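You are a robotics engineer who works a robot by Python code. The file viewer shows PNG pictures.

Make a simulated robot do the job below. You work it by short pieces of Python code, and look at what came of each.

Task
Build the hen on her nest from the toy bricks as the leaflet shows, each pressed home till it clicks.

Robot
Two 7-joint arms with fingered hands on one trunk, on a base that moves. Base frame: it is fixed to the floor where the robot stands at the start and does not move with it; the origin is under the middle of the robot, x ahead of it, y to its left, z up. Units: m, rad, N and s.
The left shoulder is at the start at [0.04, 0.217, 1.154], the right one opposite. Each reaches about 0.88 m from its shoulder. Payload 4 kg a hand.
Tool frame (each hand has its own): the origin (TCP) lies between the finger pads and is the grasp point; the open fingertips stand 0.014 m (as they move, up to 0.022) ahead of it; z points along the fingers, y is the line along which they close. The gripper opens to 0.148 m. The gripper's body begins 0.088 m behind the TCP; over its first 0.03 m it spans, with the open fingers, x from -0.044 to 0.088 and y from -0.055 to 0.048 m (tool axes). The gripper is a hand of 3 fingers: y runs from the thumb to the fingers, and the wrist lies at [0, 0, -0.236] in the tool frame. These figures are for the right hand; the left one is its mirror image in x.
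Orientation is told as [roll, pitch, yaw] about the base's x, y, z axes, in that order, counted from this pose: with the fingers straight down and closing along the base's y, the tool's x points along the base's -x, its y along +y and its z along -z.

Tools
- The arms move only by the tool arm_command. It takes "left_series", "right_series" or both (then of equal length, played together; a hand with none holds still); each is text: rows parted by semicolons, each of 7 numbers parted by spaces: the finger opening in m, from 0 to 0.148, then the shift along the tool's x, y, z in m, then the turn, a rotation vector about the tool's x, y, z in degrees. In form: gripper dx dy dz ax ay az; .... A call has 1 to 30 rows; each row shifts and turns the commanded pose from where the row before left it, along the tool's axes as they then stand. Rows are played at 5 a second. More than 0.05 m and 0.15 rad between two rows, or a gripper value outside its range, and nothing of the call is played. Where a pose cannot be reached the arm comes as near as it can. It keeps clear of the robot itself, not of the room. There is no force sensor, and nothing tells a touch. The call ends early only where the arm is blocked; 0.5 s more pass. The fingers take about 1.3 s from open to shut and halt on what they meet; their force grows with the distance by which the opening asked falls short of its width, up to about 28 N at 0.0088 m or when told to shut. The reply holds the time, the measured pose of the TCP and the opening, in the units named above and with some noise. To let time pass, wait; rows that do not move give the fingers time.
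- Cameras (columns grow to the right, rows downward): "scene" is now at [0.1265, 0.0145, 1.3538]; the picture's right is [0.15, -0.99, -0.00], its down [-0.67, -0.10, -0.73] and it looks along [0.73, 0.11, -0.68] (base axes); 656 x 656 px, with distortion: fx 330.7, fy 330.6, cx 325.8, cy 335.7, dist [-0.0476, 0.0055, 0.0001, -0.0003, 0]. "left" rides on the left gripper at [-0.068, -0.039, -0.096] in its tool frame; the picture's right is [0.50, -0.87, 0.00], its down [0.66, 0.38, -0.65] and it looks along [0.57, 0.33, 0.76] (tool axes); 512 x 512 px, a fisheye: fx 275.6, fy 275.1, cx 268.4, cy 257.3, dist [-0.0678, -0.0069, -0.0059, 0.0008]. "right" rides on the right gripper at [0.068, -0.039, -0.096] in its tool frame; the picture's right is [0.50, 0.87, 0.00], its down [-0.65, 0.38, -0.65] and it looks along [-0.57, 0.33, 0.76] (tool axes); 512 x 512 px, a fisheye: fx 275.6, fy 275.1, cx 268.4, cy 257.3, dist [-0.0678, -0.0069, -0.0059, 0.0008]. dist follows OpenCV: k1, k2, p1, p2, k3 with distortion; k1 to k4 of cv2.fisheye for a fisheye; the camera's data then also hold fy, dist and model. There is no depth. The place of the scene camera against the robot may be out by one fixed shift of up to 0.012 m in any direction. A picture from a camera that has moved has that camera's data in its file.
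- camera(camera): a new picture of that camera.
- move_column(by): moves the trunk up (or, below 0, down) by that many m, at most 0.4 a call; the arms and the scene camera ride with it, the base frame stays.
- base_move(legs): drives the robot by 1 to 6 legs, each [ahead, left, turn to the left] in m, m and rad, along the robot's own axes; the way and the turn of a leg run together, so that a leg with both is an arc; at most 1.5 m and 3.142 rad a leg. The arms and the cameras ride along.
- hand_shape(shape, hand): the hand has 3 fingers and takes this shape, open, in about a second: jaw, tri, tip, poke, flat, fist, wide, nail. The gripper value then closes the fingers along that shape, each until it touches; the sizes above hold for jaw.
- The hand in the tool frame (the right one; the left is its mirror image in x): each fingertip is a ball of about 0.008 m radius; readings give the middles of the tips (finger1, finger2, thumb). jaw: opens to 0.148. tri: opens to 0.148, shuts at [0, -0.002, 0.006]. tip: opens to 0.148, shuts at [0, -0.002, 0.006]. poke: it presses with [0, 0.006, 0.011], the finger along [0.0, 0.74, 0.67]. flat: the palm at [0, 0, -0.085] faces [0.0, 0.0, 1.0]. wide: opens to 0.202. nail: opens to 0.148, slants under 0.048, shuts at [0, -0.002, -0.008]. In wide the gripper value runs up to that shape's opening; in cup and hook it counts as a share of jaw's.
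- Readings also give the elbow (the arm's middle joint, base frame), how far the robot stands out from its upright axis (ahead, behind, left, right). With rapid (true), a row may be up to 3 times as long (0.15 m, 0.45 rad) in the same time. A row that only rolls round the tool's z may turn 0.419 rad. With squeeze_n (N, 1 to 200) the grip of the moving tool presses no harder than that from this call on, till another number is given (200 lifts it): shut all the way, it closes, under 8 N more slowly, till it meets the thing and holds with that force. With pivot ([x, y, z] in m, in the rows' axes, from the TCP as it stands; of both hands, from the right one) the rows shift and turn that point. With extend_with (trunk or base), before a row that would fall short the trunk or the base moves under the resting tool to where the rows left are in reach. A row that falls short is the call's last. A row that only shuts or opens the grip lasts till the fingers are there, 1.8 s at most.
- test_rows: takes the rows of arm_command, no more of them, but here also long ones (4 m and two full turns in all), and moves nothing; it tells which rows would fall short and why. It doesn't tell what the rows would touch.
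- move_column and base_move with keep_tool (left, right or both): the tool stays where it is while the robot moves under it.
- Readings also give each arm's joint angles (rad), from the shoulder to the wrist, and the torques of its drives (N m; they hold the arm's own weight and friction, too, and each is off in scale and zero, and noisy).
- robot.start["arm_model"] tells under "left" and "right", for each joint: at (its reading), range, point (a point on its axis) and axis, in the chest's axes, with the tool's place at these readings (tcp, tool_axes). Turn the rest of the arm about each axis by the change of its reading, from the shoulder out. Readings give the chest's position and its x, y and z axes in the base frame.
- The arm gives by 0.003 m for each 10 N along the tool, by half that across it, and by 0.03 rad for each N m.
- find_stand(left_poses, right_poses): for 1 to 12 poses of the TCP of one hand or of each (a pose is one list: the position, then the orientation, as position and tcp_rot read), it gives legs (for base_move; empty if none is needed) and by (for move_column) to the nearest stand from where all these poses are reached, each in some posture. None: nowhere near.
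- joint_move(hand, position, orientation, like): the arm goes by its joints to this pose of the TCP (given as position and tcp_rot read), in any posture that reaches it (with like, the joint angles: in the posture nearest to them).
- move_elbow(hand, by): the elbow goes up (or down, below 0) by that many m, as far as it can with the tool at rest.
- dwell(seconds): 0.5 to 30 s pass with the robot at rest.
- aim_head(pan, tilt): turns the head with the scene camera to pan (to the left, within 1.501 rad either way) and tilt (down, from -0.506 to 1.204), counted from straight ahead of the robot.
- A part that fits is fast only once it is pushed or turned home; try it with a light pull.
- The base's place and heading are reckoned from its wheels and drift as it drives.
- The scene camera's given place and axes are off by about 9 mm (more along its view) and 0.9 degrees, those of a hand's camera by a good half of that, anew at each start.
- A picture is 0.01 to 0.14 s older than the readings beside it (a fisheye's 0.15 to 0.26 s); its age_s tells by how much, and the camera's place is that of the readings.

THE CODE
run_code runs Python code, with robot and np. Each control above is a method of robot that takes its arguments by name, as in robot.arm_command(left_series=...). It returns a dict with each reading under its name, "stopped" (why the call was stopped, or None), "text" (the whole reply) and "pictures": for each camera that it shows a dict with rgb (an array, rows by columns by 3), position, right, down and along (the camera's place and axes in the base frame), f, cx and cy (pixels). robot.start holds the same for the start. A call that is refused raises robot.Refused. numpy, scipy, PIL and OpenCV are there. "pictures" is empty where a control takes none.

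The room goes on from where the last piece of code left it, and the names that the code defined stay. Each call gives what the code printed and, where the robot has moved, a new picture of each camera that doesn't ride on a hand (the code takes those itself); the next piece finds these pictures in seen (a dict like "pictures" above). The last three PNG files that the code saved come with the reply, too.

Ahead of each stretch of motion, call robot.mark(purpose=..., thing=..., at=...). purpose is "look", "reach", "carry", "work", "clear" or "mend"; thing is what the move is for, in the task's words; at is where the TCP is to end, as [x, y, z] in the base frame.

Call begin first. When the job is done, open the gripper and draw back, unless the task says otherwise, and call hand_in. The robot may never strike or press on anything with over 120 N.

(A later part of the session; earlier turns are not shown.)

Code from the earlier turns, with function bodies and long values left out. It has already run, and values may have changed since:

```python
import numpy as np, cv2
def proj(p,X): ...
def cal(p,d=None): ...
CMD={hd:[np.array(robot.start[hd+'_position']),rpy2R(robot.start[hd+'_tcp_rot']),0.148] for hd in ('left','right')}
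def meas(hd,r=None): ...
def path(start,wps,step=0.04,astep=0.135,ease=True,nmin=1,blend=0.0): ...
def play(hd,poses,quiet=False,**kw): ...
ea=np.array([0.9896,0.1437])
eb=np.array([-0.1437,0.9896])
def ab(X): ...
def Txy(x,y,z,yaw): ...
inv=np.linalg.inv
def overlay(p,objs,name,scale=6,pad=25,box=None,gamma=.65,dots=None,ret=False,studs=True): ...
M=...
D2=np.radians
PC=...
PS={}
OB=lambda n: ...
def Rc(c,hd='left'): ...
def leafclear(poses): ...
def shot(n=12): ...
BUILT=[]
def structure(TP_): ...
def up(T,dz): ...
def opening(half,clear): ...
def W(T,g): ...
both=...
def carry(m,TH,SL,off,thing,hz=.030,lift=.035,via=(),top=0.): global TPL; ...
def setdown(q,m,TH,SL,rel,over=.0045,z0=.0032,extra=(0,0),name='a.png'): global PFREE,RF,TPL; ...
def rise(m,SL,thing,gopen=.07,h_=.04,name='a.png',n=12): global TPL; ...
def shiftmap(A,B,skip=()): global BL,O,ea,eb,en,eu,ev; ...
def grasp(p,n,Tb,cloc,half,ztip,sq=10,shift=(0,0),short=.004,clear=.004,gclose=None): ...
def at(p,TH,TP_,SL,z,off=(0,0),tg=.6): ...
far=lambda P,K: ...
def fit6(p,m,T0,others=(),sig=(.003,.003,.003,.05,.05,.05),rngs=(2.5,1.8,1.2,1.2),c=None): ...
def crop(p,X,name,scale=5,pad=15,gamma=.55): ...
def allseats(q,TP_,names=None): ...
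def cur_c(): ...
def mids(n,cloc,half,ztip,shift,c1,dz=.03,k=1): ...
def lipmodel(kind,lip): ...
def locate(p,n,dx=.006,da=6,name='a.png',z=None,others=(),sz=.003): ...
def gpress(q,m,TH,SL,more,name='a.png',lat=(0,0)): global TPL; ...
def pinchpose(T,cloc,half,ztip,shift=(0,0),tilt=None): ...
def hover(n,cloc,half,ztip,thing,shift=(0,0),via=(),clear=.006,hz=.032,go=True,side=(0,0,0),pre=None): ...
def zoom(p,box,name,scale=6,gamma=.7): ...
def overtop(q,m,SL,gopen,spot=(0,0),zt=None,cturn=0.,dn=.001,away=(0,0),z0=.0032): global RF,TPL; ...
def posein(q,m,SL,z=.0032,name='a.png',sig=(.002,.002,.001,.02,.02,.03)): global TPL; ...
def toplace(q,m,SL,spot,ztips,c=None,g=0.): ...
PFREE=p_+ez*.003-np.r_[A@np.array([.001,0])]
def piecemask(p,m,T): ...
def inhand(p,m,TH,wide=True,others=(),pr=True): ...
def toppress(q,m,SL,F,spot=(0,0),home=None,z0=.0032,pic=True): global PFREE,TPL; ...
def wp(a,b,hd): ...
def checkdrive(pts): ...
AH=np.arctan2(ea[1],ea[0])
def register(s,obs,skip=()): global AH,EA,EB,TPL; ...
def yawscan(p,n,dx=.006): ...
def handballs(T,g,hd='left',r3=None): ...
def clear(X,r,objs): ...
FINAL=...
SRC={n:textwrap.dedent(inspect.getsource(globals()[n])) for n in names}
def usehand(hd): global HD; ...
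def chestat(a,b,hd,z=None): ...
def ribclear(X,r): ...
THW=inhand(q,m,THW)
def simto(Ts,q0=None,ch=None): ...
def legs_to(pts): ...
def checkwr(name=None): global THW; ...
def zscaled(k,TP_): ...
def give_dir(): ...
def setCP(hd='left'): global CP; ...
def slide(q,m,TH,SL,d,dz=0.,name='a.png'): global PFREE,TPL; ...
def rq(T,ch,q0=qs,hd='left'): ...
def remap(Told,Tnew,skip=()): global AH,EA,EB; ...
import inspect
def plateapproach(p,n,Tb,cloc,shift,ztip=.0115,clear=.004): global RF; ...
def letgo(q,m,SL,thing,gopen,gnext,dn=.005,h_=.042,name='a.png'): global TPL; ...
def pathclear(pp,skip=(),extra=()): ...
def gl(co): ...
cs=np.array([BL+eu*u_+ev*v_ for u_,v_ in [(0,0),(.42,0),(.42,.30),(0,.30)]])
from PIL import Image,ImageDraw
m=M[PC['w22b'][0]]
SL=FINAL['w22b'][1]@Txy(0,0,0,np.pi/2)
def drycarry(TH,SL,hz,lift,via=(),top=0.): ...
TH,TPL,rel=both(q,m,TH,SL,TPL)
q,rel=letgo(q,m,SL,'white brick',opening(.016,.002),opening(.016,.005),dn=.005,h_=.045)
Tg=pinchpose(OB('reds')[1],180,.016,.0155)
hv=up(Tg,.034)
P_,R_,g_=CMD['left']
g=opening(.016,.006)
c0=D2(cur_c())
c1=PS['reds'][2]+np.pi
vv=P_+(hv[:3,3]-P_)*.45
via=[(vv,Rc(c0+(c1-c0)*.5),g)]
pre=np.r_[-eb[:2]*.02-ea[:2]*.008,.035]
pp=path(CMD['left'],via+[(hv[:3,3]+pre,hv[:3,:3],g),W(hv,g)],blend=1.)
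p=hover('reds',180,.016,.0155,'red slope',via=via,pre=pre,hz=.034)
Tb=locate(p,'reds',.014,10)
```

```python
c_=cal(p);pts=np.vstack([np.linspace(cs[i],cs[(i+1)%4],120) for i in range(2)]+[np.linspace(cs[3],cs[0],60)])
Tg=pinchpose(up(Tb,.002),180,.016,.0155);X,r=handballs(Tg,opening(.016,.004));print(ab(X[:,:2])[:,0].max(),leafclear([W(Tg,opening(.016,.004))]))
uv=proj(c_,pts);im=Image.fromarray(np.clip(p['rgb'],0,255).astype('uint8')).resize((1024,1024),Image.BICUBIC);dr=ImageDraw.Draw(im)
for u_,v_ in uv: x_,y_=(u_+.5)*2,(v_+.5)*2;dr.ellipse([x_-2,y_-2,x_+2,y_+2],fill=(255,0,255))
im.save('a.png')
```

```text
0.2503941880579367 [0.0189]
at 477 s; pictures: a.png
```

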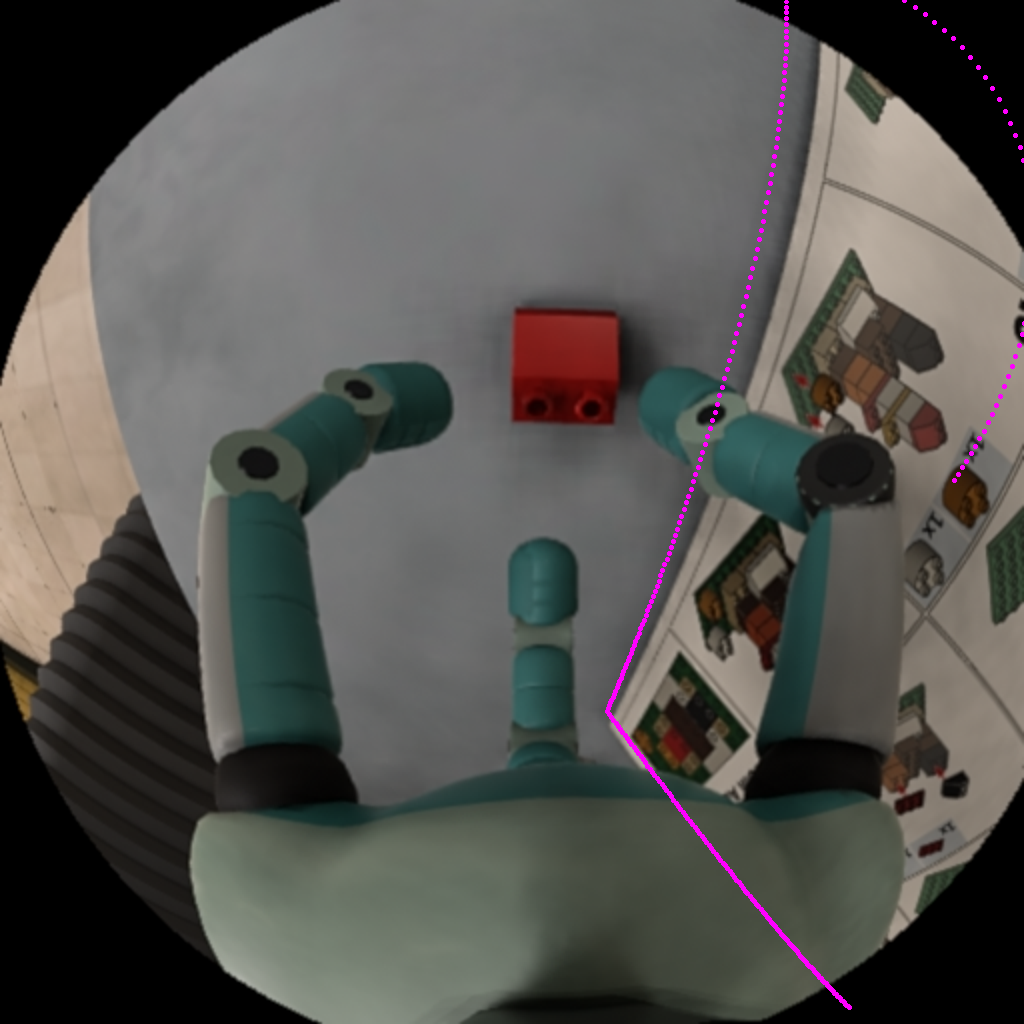

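```python
m=M['s22']
TH=grasp(p,'reds',up(Tb,.0015),180,.016,.016,10,shift=(-.001,0),gclose=.025)
```

```text
reds score 11.6 moved [-0.8  1.5] (array([588.73, 345.59, 778.41]), array([ 0.  ,  0.  , 99.94])) 189 0.97
 tips before closing [[2.4, 28.1, 17.6], [-45.5, 0.1, 17.9], [2.5, -27.6, 18.2]]
 rest mm [ 0.4 -1.2 -1.9]
left t 480.4 p [0.593  0.3308 0.799 ] rpy [  0.06  -0.17 130.29] err mm [-0.87 -0.07  2.26] deg [0.17 0.11 0.32] w 0.0297 stopped None
[[-0.0182, 0.0157, 0.0055], [0.0098, 0.0053, 0.0014], [-0.0004, -0.022, 0.006]]
score 12.4 n 161 med 0.187 inl 0.94 sd deg [0.81 0.51 0.48] 
 tips in piece [[-0.1, 20.4, 14.8], [-21.9, -0.2, 17.7], [-1.5, -21.2, 13.9]] world (array([589.47, 340.19, 777.86]), array([ -0.49,   2.82, 106.82]))
at 480 s; pictures: scene, b.png
```

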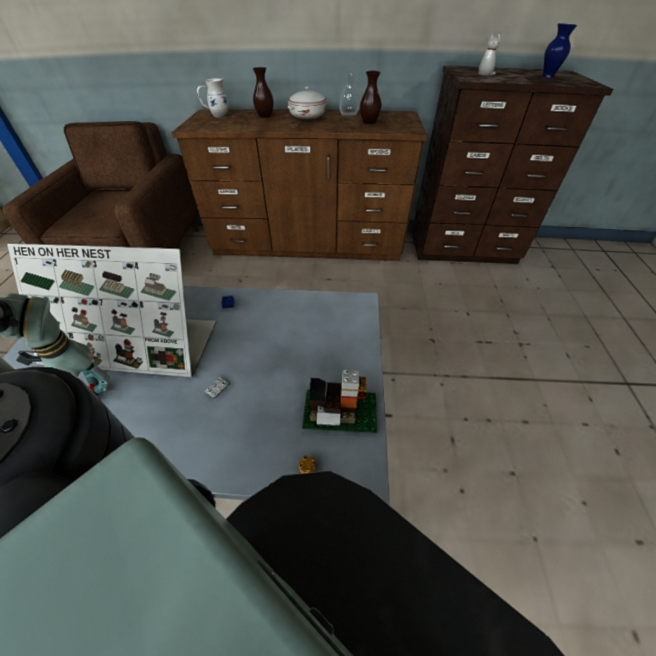

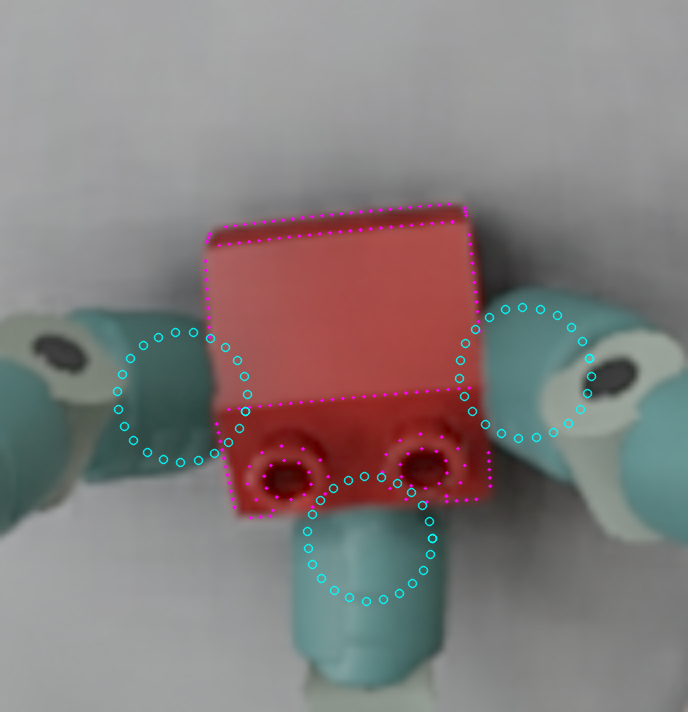

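```python
SL=FINAL['reds'][1]
Tt=TPL@SL@Txy(0,0,.02,0)@inv(TH);P_,R_,g_=CMD['left']
c0=D2(cur_c())%(2*np.pi);c1=np.arctan2(TPL[1,0],TPL[0,0])+np.pi;print(np.degrees([c0,c1]))
v0=P_+np.r_[-eb[:2]*.04-ea[:2]*.012,.075];vv=P_+(Tt[:3,3]-P_)*.58;vv[2]=.962
via=[(v0,Rc(c0+(c1-c0)*.04),g_),(vv,Rc(c0+(c1-c0)*.56),g_)]
a_,b_=drycarry(TH,SL,.02,.025,via,.003)
assert a_>.01 and b_>.01
q,TH,rel=carry(m,TH,SL,(0,0),'red slope',hz=.02,lift=.025,via=via,top=.003)
```

```text
[279.9679  95.7176]
hand [(200, 'wp'), (197, 'wp'), (188, 'wp'), (175, 'wp'), (162, 'wp'), (152, 'wp'), (142, 'wp'), (134, 'wp'), (126, 'wp'), (123, 'wp'), (125, 'wp'), (131, 'wp'), (139, 'wp'), (146, 'wp'), (154, 'wp'), (145, 'blks'), (128, 'blks'), (113, 'blks'), (100, 'blks'), (88, 'blks'), (78, 'blks'), (70, 'blks'), (66, 'blks'), (61, 'w22b'), (49, 'w22b'), (36, 'w22b'), (27, 'w22b'), (21, 'w22b')] 
piece [253. 236. 216. 195. 175. 156. 140. 128. 120. 118. 121. 126. 133. 140. 148. 153. 132. 113.  95.  79.  67.  61.  60.  47.  35.  28.  21.  16.] 
leaflet [ 29.  48.  60.  63.  64.  66.  69.  73.  78.  78.  76.  77.  89. 109. 131. 142. 156. 173. 193. 215. 239. 263. 274. 284. 296. 311. 327. 335.] (np.float64(0.113), array([ 1.22,  0.98, -1.33,  2.12, -2.42,  2.  , -1.51]), np.float64(0.0002))
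31 every row is in reach leaflet 0.029 (np.float64(0.113), array([ 1.22,  0.98, -1.33,  2.12, -2.42,  2.  , -1.51]), np.float64(0.0002))
left t 487.6 p [ 0.6418 -0.247   0.9561] rpy [  0.06   0.11 -54.37] err mm [-3.62 -0.93  0.38] deg [ 0.13  0.02 -0.09] w 0.0293 stopped None
[1.203, 0.981, -1.306, 2.162, -2.44, 2.019, -1.497] [[-0.0204, 0.0125, 0.0057], [0.0098, 0.0053, 0.0014], [0.0001, -0.0228, 0.0066]]
score 9.1 n 161 med 0.152 inl 0.93 sd deg [0.97 0.6  0.55] 
 tips in piece [[-2.1, 20.0, 14.5], [-24.4, -1.7, 18.6], [-1.4, -20.8, 14.3]] world (array([ 644.34, -259.39,  935.77]), array([  1.06,   1.74, -85.47]))
plate (array([ 644.72, -242.93,  785.75]), array([ -0.02,  -0.03, -84.17])) n 1070 med 0.135 inl 0.94
piece in its slot: mm, deg (array([ 0.4 , -2.1 , 22.01]), array([ 1.07,  1.76, -1.3 ]))
at 488 s; pictures: scene, a.png
```

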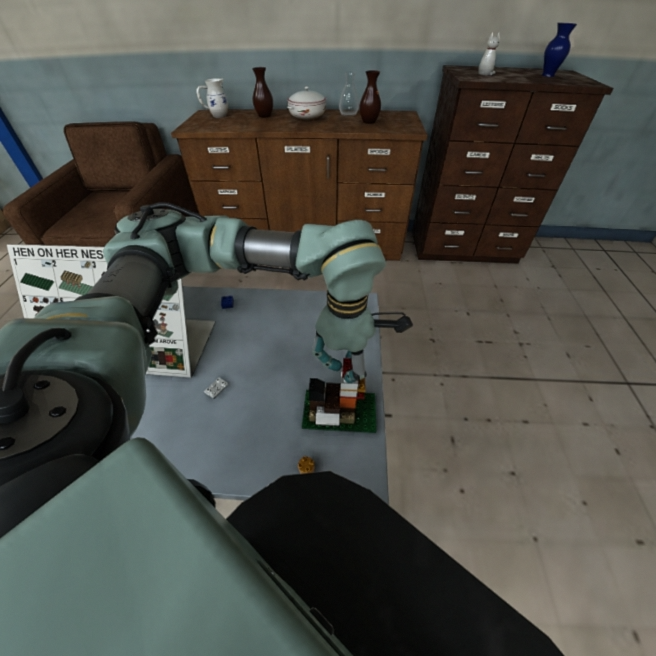

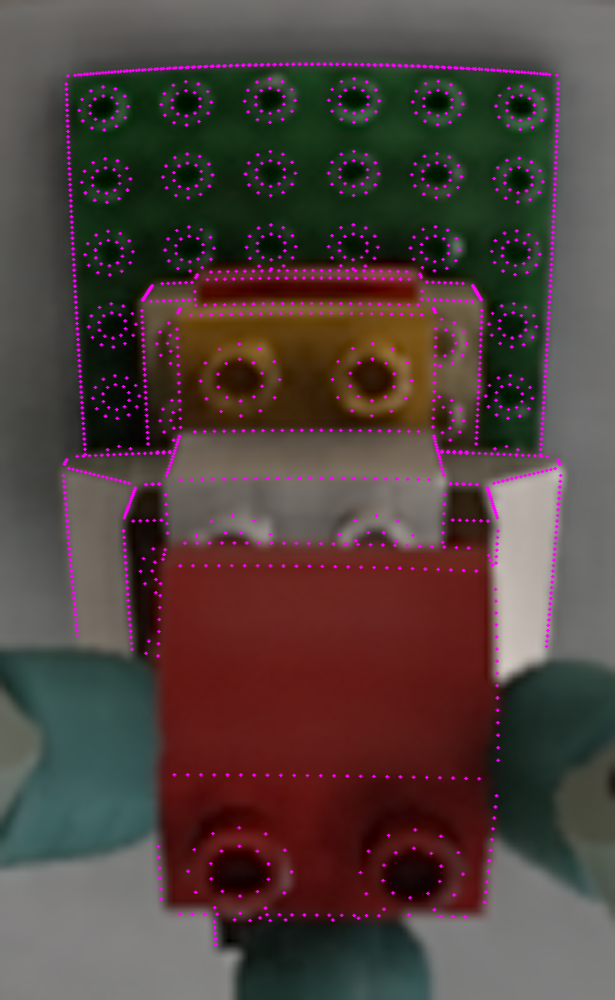

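```python
w=at(q,TH,TPL,SL,.0058,(.0002,-.0010),tg=.6)
pp=path(CMD['left'],[w],step=.006,astep=.05,ease=False);pp+=[pp[-1]]*3
play('left',pp);q=shot();TH,TPL,rel=both(q,m,TH,SL,TPL)
```

```text
left t 489.1 p [ 0.6441 -0.2464  0.9394] rpy [ -0.74  -0.29 -52.83] err mm [-2.26 -0.9   0.12] deg [ 0.42 -0.1   0.14] w 0.0293 stopped None
score 10.0 n 164 med 0.145 inl 0.9 sd deg [1.03 0.55 0.57] 
 tips in piece [[-1.6, 20.1, 15.1], [-23.9, -1.5, 19.5], [-1.2, -20.8, 14.4]] world (array([ 647.44, -257.99,  918.68]), array([ -0.33,  -0.62, -83.42]))
plate (array([ 644.84, -242.53,  785.86]), array([ -0.08,  -0.07, -84.22])) n 1028 med 0.118 inl 0.94
piece in its slot: mm, deg (array([-0.18,  0.85,  4.8 ]), array([-0.25, -0.55,  0.8 ]))
at 489 s; pictures: scene, a.png
```

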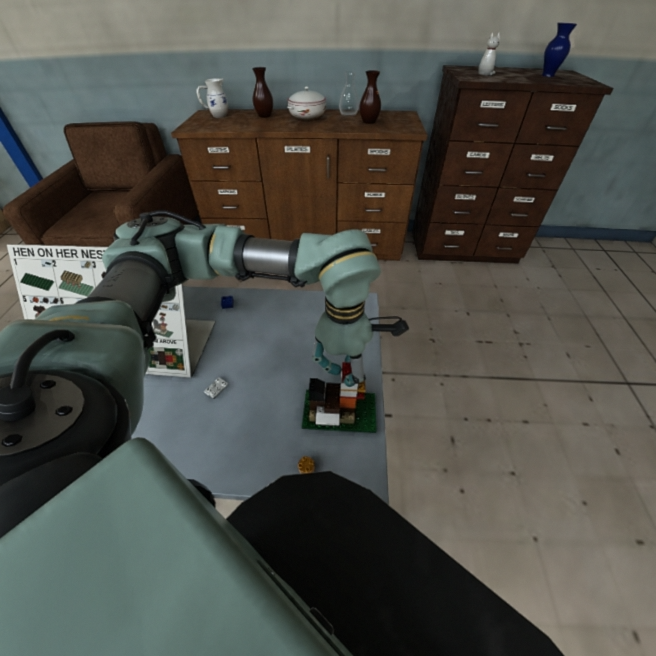

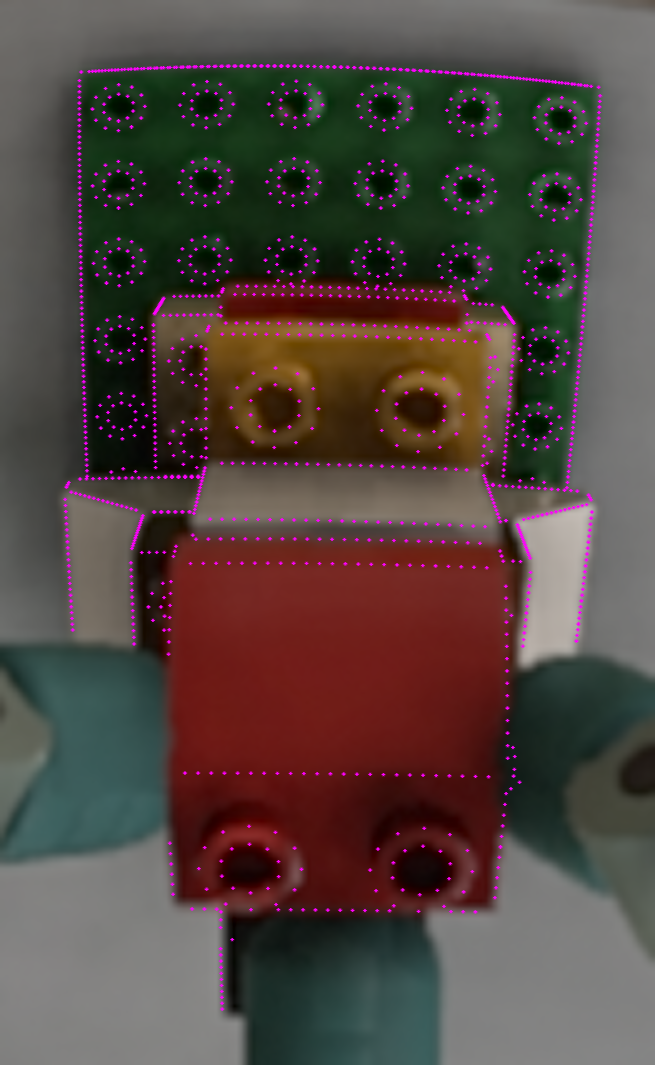

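```python
robot.mark(purpose='work',thing='red slope',at=list(map(float,(TPL@SL@inv(TH))[:3,3])))
setCP()
q,TH,rel=setdown(q,m,TH,SL,rel,over=.003,extra=(.0004,.0001))
```

```text
CP [ 0.02  0.17 -1.  ]
left t 490.2 p [ 0.6435 -0.2461  0.9371] rpy [ -0.86  -0.57 -52.88] err mm [-2.23 -0.46  2.42] deg [ 0.13 -0.18  0.08] w 0.0293 stopped None
F [-0.1 -0.5  4.6] [[-0.0204, 0.0125, 0.0057], [0.0098, 0.0053, 0.0014], [0.0001, -0.0228, 0.0066]]
score 9.7 n 158 med 0.134 inl 0.86 sd deg [0.92 0.63 0.56] 
 tips in piece [[-2.3, 20.0, 13.8], [-24.5, -1.6, 18.8], [-1.9, -20.8, 13.5]] world (array([ 647.12, -260.41,  917.51]), array([  0.33,  -1.75, -83.57]))
plate (array([ 645.12, -243.4 ,  785.82]), array([ -0.02,  -0.14, -84.21])) n 1003 med 0.127 inl 0.94
piece in its slot: mm, deg (array([1.43, 0.22, 3.64]), array([ 0.36, -1.61,  0.63]))
at 490 s; pictures: scene, a.png
```

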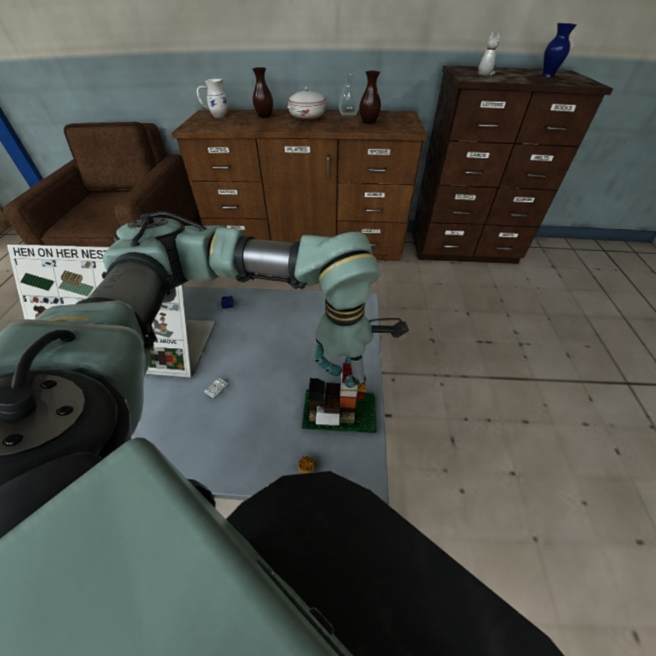

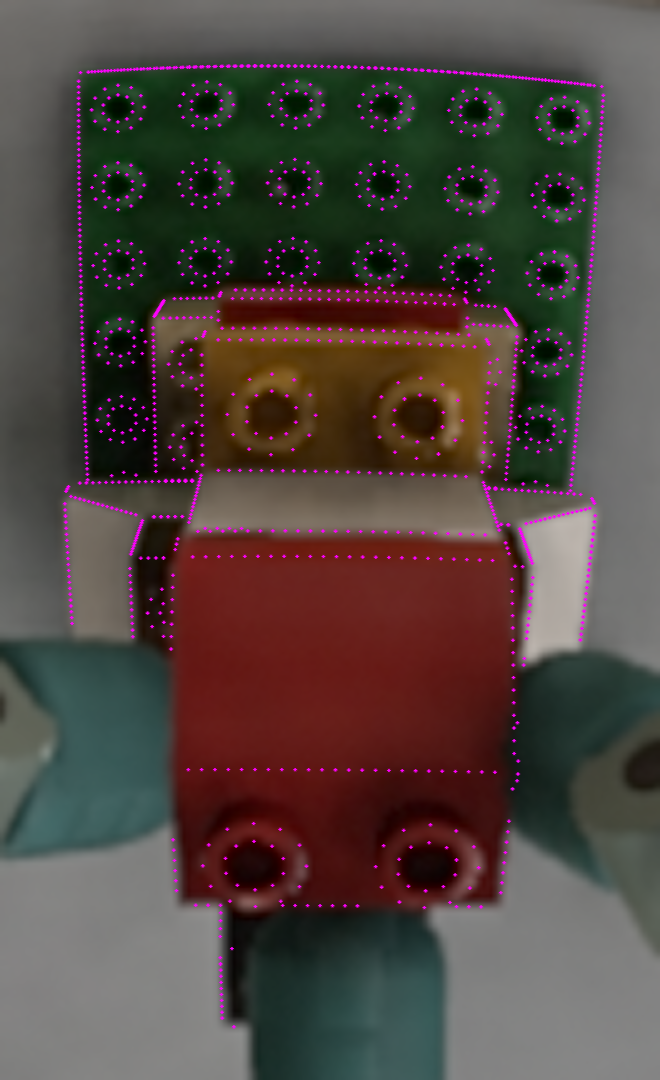

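```python
q,TH,rel=slide(q,m,TH,SL,(-.0014,-.0002),dz=.0006)
```

```text
left t 490.9 p [ 0.6447 -0.2457  0.9368] rpy [ -0.86  -0.63 -52.88] err mm [-0.69 -1.44  1.52] deg [ 0.08 -0.22  0.08] w 0.0293 stopped None
F [ 0.8 -2.1  2.4]
score 10.1 n 168 med 0.181 inl 0.89 sd deg [1.02 0.58 0.57] 
 tips in piece [[-2.2, 19.9, 14.2], [-24.0, -2.0, 19.2], [-1.0, -20.9, 14.3]] world (array([ 647.16, -258.57,  916.84]), array([  0.9 ,  -1.26, -84.62]))
plate (array([ 645.09, -243.36,  786.62]), array([ -0.06,  -0.07, -84.25])) n 993 med 0.138 inl 0.94
piece in its slot: mm, deg (array([-0.5,  0.4,  2.2]), array([ 0.96, -1.19, -0.37]))
at 491 s; pictures: scene, a.png
```

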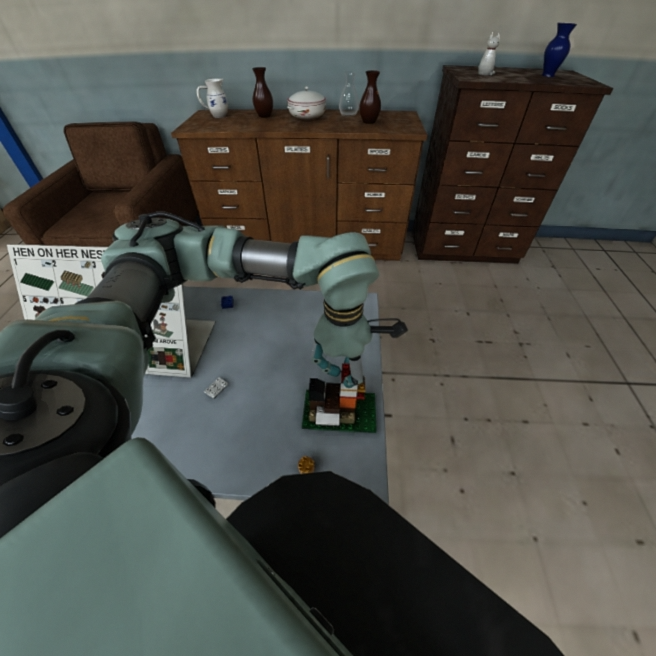

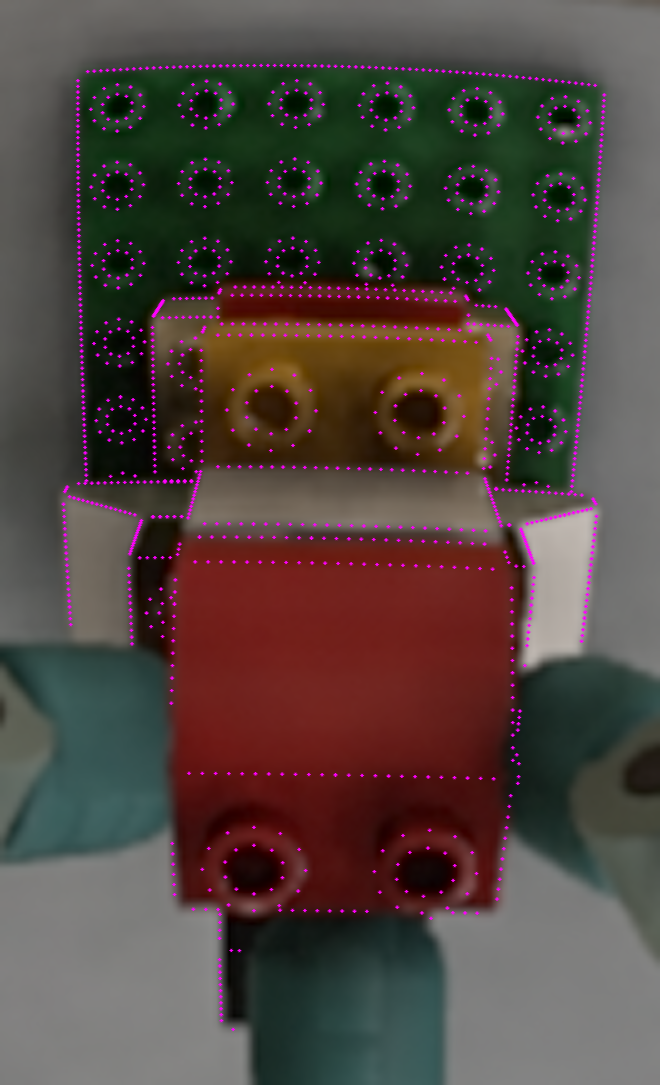

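```python
q,TH,rel=gpress(q,m,TH,SL,.0098,lat=(.0007,-.0002))
```

```text
left t 492.0 p [ 0.6431 -0.245   0.931 ] rpy [ -0.92  -0.8  -53.  ] err mm [-2.35 -1.67  5.52] deg [-0.09 -0.28 -0.03] w 0.0302 stopped None
F [-0.6 -1.6 15.5] [[-0.0214, 0.0135, 0.0049], [0.0098, 0.0053, 0.0014], [0.0001, -0.0228, 0.0066]]
score 9.3 n 148 med 0.244 inl 0.82 sd deg [0.99 0.57 0.67] 
 tips in piece [[-5.6, 20.8, 8.8], [-26.7, -3.1, 15.1], [-3.1, -21.4, 10.5]] world (array([ 647.99, -261.19,  916.26]), array([  4.28,  -3.39, -86.98]))
plate (array([ 644.85, -243.22,  785.34]), array([ -0.06,  -0.16, -84.21])) n 968 med 0.125 inl 0.95
piece in its slot: mm, deg (array([2.56, 1.17, 2.87]), array([ 4.33, -3.22, -2.77]))
at 492 s; pictures: scene, a.png
```

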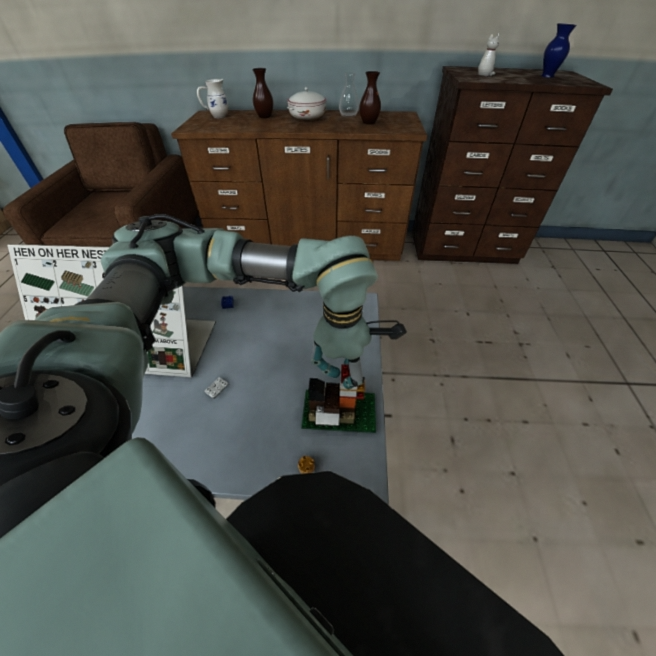

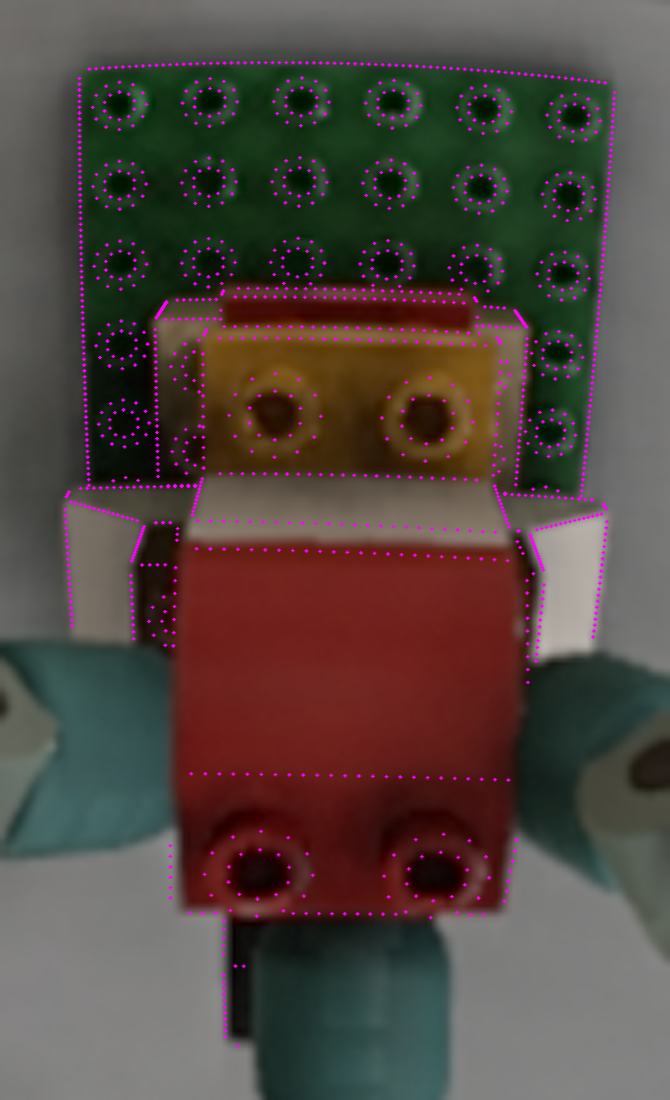

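```python
q=shot(16)
r1=posein(q,m,SL,.003,None,sig=(.002,.002,.002,.02,.02,.03))
rel=posein(q,m,SL,0.,'a.png',sig=(.002,.002,.002,.02,.02,.03))
overlay(q,structure(TPL)+[(m,TPL@SL)],'b.png',5,12)
```

```text
piece in its slot (array([-0.58,  0.22, -0.32]), array([ 0.4 , -0.03, -0.17])) med 0.22 tips [[-2.6, 21.5, 12.9], [-25.1, -1.7, 16.1], [-2.1, -20.7, 11.5]]
piece in its slot (array([-0.75,  0.19, -0.62]), array([ 0.27, -0.35,  0.04])) med 0.20 tips [[-2.6, 21.5, 13.0], [-25.1, -1.7, 16.2], [-2.1, -20.7, 11.6]]
at 492 s; pictures: a.png, b.png
```

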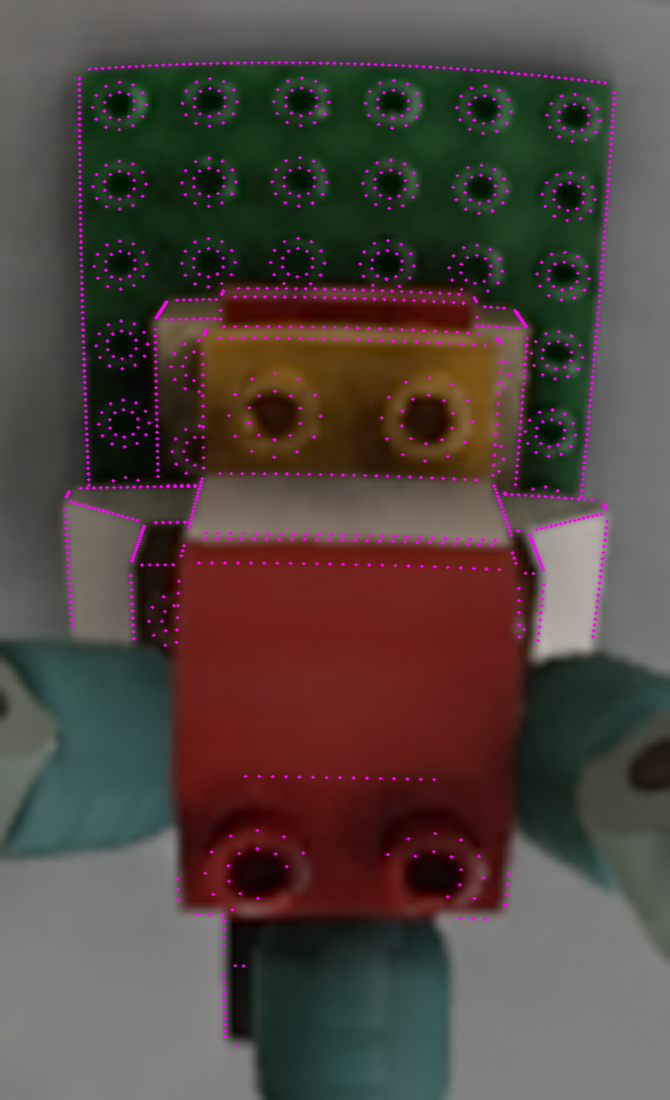

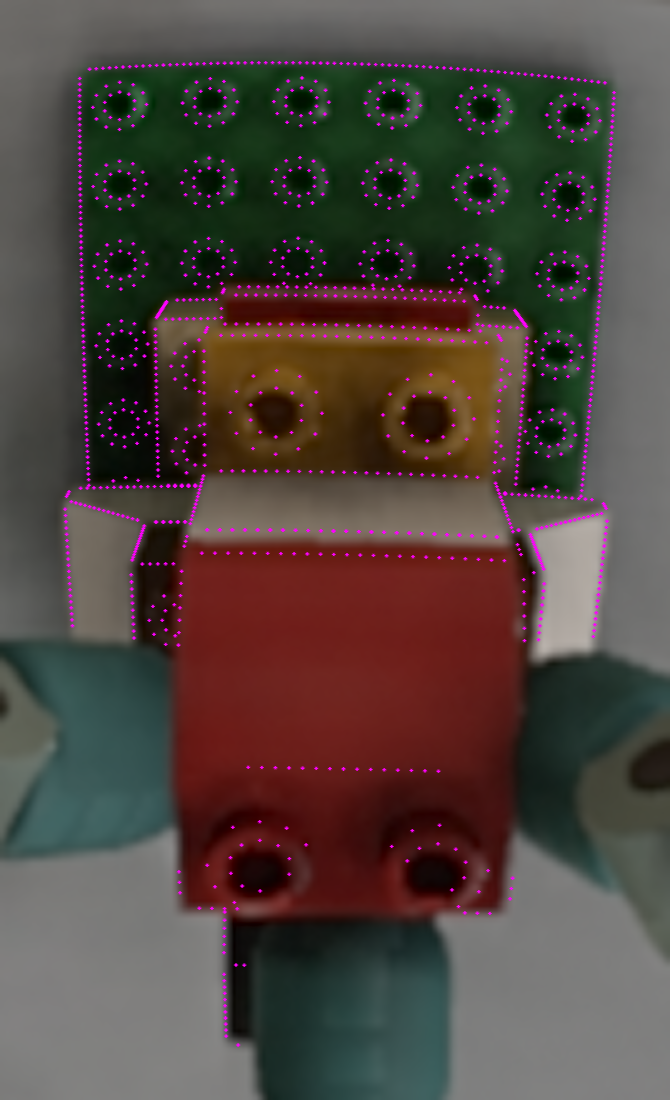

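```python
print(PFREE,CMD['left'][0],meas('left')[0])
q=overtop(q,m,SL,opening(.016,.001),(-.0065,0),dn=.0055,z0=0.,zt=m['H']+.0041+.0093+.006+.005)
```

```text
[ 0.6453 -0.2448  0.9377] [ 0.6454 -0.2433  0.9255] [ 0.6431 -0.245   0.931 ]
left t 495.6 p [ 0.6459 -0.251   0.9611] rpy [ -0.11  -0.06 -54.2 ] err mm [-1.22  1.54  0.85] deg [-0.11  0.06  0.01] w 0.0002 stopped None
plate (array([ 644.8 , -243.28,  785.91]), array([  0.01,  -0.07, -84.18])) n 1111 med 0.111 inl 0.93
tips in slot [[-4.3, 6.9, 40.6], [-13.1, 1.7, 41.1], [-4.7, -4.7, 40.8]]
at 496 s; pictures: scene, a.png
```

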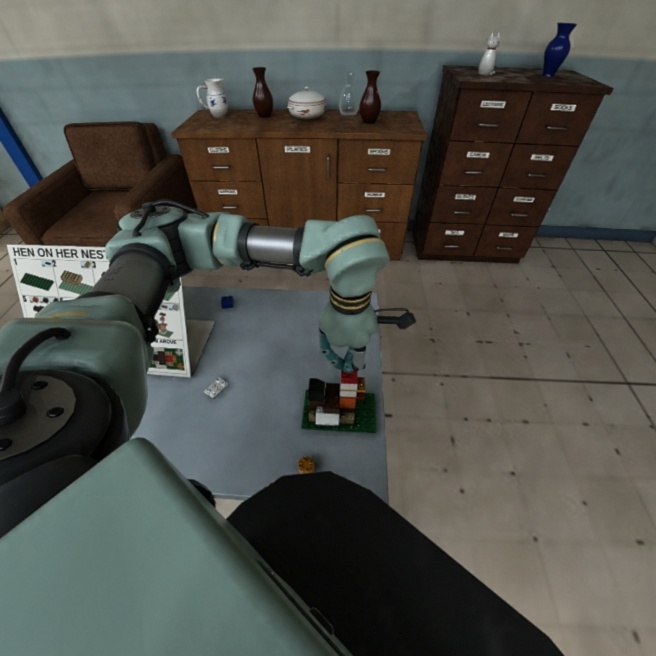

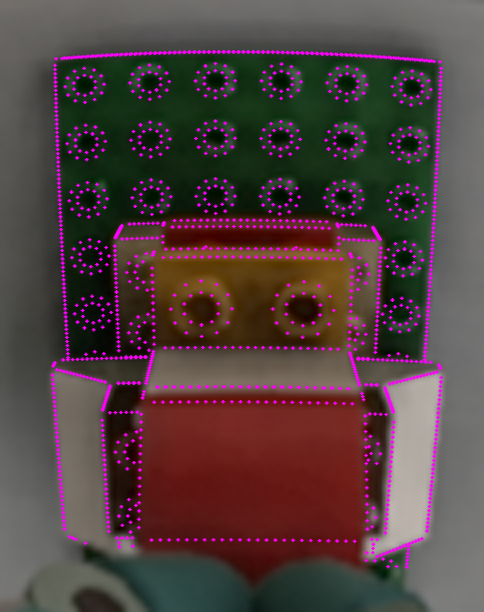

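```python
q=toppress(q,m,SL,22,(-.0068,.0003),z0=0.)
```

```text
left t 496.8 p [ 0.6459 -0.2533  0.9529] rpy [  0.29  -0.11 -54.2 ] err mm [-0.45 -1.54  9.26] deg [ 0.07 -0.3   0.01] w 0.0002 stopped None
plate (array([ 645.13, -241.37,  784.81]), array([ -0.01,  -0.03, -84.2 ])) n 1101 med 0.124 inl 0.94
F [-1.4  2.3 23.2] tips in slot [[-3.3, 5.7, 33.9], [-13.3, -0.4, 32.8], [-3.6, -5.2, 33.0]]
at 497 s; pictures: scene, a.png
```

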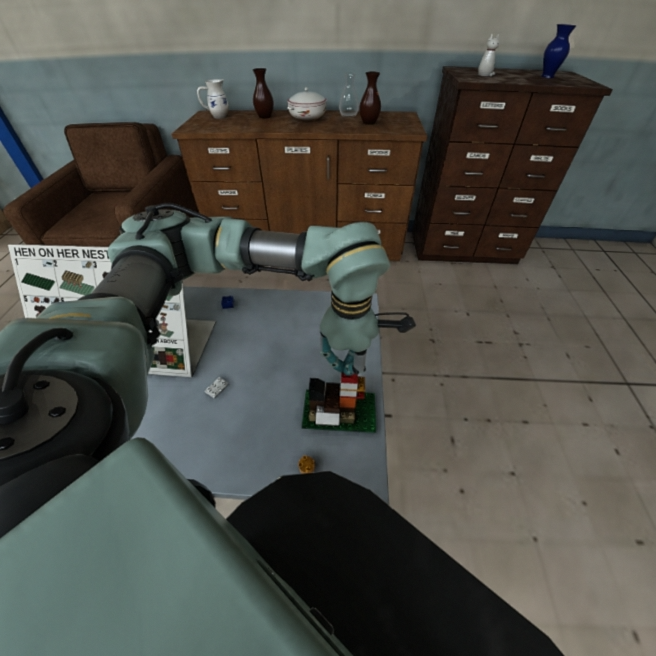

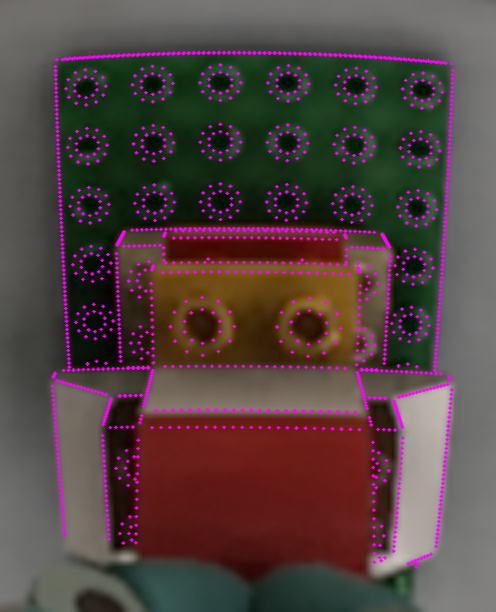

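```python
q,rel=rise(m,SL,'red slope',opening(.016,.006))
BUILT.append(('reds',m,SL))
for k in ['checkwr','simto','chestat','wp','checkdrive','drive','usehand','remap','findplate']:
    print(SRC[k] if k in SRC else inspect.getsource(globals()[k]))
print(list(SRC))
```

```text
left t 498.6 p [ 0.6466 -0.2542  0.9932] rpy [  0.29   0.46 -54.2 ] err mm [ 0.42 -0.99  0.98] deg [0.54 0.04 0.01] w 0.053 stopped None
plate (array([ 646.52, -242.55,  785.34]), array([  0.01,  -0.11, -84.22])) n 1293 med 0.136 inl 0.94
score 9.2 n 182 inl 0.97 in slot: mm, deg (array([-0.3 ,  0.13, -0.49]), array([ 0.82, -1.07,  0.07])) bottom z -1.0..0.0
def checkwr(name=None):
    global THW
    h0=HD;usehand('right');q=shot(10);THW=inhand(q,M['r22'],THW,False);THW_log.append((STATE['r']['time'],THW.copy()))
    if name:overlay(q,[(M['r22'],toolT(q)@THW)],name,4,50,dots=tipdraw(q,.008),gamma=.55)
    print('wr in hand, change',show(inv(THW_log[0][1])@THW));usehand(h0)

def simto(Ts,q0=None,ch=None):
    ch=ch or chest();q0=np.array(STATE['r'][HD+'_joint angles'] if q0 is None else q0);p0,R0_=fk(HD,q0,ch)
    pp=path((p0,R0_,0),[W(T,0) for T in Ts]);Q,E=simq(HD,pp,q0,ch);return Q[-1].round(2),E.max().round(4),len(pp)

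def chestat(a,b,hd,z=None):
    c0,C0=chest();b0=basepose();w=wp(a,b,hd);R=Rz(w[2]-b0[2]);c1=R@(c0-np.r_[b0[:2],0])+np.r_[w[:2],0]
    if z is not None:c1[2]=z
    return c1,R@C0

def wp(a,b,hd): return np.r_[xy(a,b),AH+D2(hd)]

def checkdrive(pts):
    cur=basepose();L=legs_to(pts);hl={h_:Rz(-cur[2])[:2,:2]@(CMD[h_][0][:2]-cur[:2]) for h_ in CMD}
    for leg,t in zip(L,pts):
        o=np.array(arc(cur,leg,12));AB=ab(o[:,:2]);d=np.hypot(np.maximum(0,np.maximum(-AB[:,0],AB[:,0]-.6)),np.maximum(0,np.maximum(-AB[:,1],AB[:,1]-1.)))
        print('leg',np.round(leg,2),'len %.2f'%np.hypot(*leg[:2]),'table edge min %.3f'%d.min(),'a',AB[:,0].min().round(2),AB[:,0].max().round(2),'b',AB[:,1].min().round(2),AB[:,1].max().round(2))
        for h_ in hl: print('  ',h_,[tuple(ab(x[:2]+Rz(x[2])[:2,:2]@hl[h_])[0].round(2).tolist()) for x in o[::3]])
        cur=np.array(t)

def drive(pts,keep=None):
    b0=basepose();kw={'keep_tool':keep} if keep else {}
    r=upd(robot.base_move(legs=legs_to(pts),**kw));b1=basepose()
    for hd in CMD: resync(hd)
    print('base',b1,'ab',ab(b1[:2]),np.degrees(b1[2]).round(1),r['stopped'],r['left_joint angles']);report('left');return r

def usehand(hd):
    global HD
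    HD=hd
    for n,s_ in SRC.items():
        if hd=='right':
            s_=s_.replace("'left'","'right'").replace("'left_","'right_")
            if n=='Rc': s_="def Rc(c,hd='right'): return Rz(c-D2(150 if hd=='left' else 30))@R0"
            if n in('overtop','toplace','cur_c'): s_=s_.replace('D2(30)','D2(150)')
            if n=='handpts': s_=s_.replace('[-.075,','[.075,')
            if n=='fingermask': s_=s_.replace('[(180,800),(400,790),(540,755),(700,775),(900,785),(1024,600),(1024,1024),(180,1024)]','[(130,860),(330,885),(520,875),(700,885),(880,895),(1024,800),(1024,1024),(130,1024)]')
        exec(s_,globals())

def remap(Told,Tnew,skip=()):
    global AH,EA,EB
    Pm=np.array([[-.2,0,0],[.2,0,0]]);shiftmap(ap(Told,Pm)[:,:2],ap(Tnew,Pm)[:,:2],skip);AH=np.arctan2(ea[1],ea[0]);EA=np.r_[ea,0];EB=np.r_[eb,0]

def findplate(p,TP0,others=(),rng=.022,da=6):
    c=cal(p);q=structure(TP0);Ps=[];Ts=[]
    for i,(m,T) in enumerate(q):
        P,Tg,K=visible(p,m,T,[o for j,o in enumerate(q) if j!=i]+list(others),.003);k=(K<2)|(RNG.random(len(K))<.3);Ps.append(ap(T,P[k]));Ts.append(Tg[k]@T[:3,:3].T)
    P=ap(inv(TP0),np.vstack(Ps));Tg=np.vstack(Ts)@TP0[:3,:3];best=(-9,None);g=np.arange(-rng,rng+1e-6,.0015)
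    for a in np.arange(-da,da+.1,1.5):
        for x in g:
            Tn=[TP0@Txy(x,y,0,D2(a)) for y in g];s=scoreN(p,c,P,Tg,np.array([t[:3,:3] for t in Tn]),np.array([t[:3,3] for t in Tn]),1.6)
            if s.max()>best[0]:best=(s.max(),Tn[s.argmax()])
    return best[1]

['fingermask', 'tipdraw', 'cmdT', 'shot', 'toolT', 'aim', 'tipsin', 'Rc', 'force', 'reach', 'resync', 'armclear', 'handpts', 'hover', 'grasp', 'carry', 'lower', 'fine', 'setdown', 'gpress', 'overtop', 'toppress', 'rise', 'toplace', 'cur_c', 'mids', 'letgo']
at 499 s; pictures: scene, a.png
```

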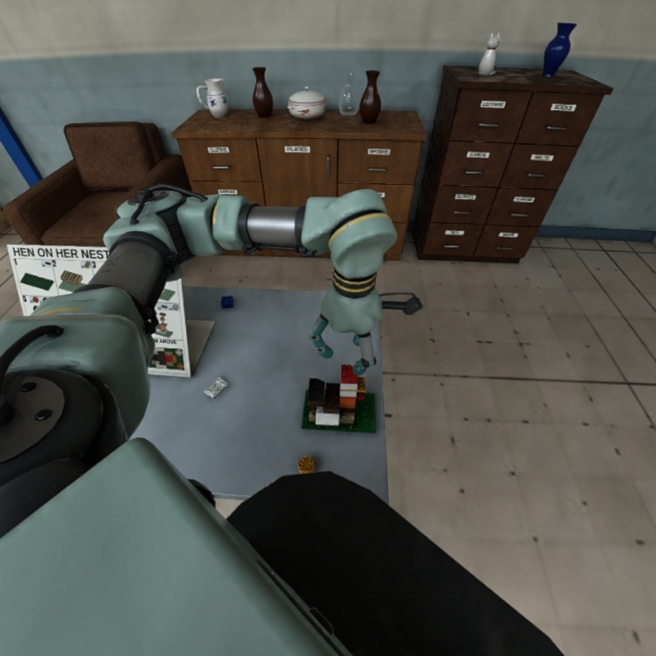

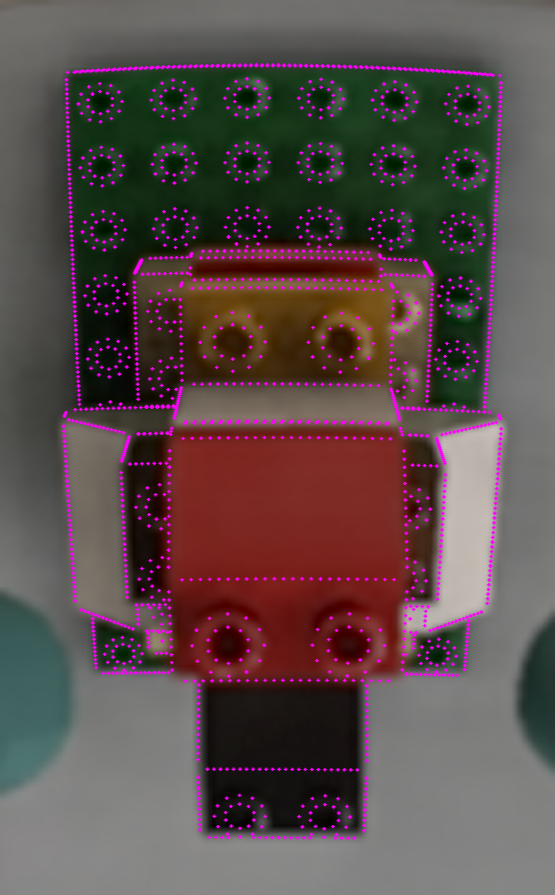

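```python
mr=M['r22'];checkwr('b.png')
print(ab(PS['yr'][:2]),np.degrees(PS['yr'][2]-AH),ab(TPL[:2,3]),np.degrees(np.arctan2(TPL[1,0],TPL[0,0])-AH))
print([ (np.round(j['range'],2)).tolist() for j in robot.start['arm_model']['left']['joints']] if 'joints' in robot.start['arm_model']['left'] else robot.start['arm_model']['left'].keys())
BW=[(n_,m_,TPL@S_) for n_,m_,S_ in BUILT]
Ty=TPL@FINAL['yr'][1];Tw_=TPL@FINAL['wr'][1]
for hd_ in (-37.5,-25,-15):
    ch=chestat(-.29,.13,hd_);print('heading',hd_)
    usehand('left')
    Tp=pinchpose(OB('yr')[1],110,.016,.0135,tilt=25);qa,e,n=simto([up(Tp,.1),Tp],ch=ch);print('  L pick',qa,e)
    Tq=pinchpose(Ty,200,.016,.0135,tilt=25);qb,e,n=simto([up(Tp,.05),up(Tq,.05),Tq],qa,ch);print('  L place',qb,e)
    usehand('right');Tr=Tw_@inv(THW);qc,e,n=simto([up(Tr,.06),Tr],ch=ch);print('  R place',qc,e,n)
usehand('left')
for cl in (190,200,210,220):
  for tl in (20,25,30):
    Tq=pinchpose(Ty,cl,.016,.0135,tilt=tl)
    print(cl,tl,[clear(*handballs(up(Tq,z_),g_,'left',r3),BW) for z_,g_,r3 in ((0,.033,.012),(0,.041,None),(.02,.041,None))])
```

```text
score 8.4 n 132 med 0.213 inl 0.91 sd deg [0.34 0.35 0.59] 
 tips in piece [[-3.0, -21.9, 13.9], [-17.1, 5.7, 28.8], [9.5, 17.4, 14.8]] world (array([ 302.4 , -722.02,  938.74]), array([  -0.68,    0.31, -138.31]))
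wr in hand, change (array([-0.98, -0.33,  0.68]), array([-2.07,  1.21,  0.23]))
[[0.0651 0.1571]] -53.038153563040495 [[0.1912 0.098 ]] -90.66115942363311
dict_keys(['at', 'range', 'point', 'axis', 'slides', 'tcp', 'tool_axes'])
heading -37.5
  L pick [ 1.2   0.6  -2.11  2.27 -2.84  2.04 -1.36] 0.0002
  L place [ 1.15  0.52 -1.65  1.54 -2.42  2.04 -1.24] 0.0
  R place [ 1.03 -0.31 -1.4   0.73 -2.2   1.32  0.78] 0.0001 18
heading -25
  L pick [ 1.21  0.42 -2.05  2.13 -2.84  2.09 -1.58] 0.0002
  L place [ 1.15  0.23 -1.63  1.3  -2.53  2.15 -1.46] 0.0
  R place [ 1.01  0.01 -1.36  1.1  -2.28  1.33  1.04] 0.0001 16
heading -15
  L pick [ 1.22  0.27 -2.02  2.02 -2.84  2.1  -1.73] 0.0002
  L place [ 1.15 -0.01 -1.65  1.08 -2.59  2.17 -1.63] 0.0
  R place [ 0.97  0.24 -1.32  1.32 -2.33  1.32  1.21] 0.0 14
190 20 [(np.float64(-0.0018), 'tanC', 34), (np.float64(-0.0011), 'tanC', 35), (np.float64(0.0067), 'reds', 56)]
190 25 [(np.float64(-0.0002), 'tanC', 34), (np.float64(0.001), 'tanC', 35), (np.float64(0.0086), 'w22b', 21)]
190 30 [(np.float64(0.0016), 'tanC', 35), (np.float64(0.0035), 'tanC', 35), (np.float64(0.0087), 'w22b', 22)]
200 20 [(np.float64(0.0005), 'yelp', 57), (np.float64(0.0005), 'yelp', 57), (np.float64(0.0038), 'reds', 56)]
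200 25 [(np.float64(0.0031), 'tanC', 34), (np.float64(0.005900000000000001), 'yelp', 56), (np.float64(0.0132), 'reds', 56)]
200 30 [(np.float64(0.004200000000000001), 'tanC', 35), (np.float64(0.0074), 'tanC', 35), (np.float64(0.0132), 'yelp', 21)]
210 20 [(np.float64(-0.0019), 'yelp', 57), (np.float64(-0.0019), 'yelp', 57), (np.float64(0.0018), 'reds', 56)]
210 25 [(np.float64(0.0017), 'yelp', 57), (np.float64(0.0017), 'yelp', 57), (np.float64(0.01), 'reds', 56)]
210 30 [(np.float64(0.0076), 'tanC', 35), (np.float64(0.0078), 'yelp', 57), (np.float64(0.0105), 'brB', 17)]
220 20 [(np.float64(-0.0038), 'yelp', 58), (np.float64(-0.0038), 'yelp', 58), (np.float64(-0.0005), 'redp', 7)]
220 25 [(np.float64(-0.002), 'yelp', 57), (np.float64(-0.002), 'yelp', 57), (np.float64(0.0033), 'redp', 7)]
220 30 [(np.float64(0.0015), 'yelp', 57), (np.float64(0.0015), 'yelp', 57), (np.float64(0.006900000000000001), 'brB', 17)]
at 499 s; pictures: b.png
```

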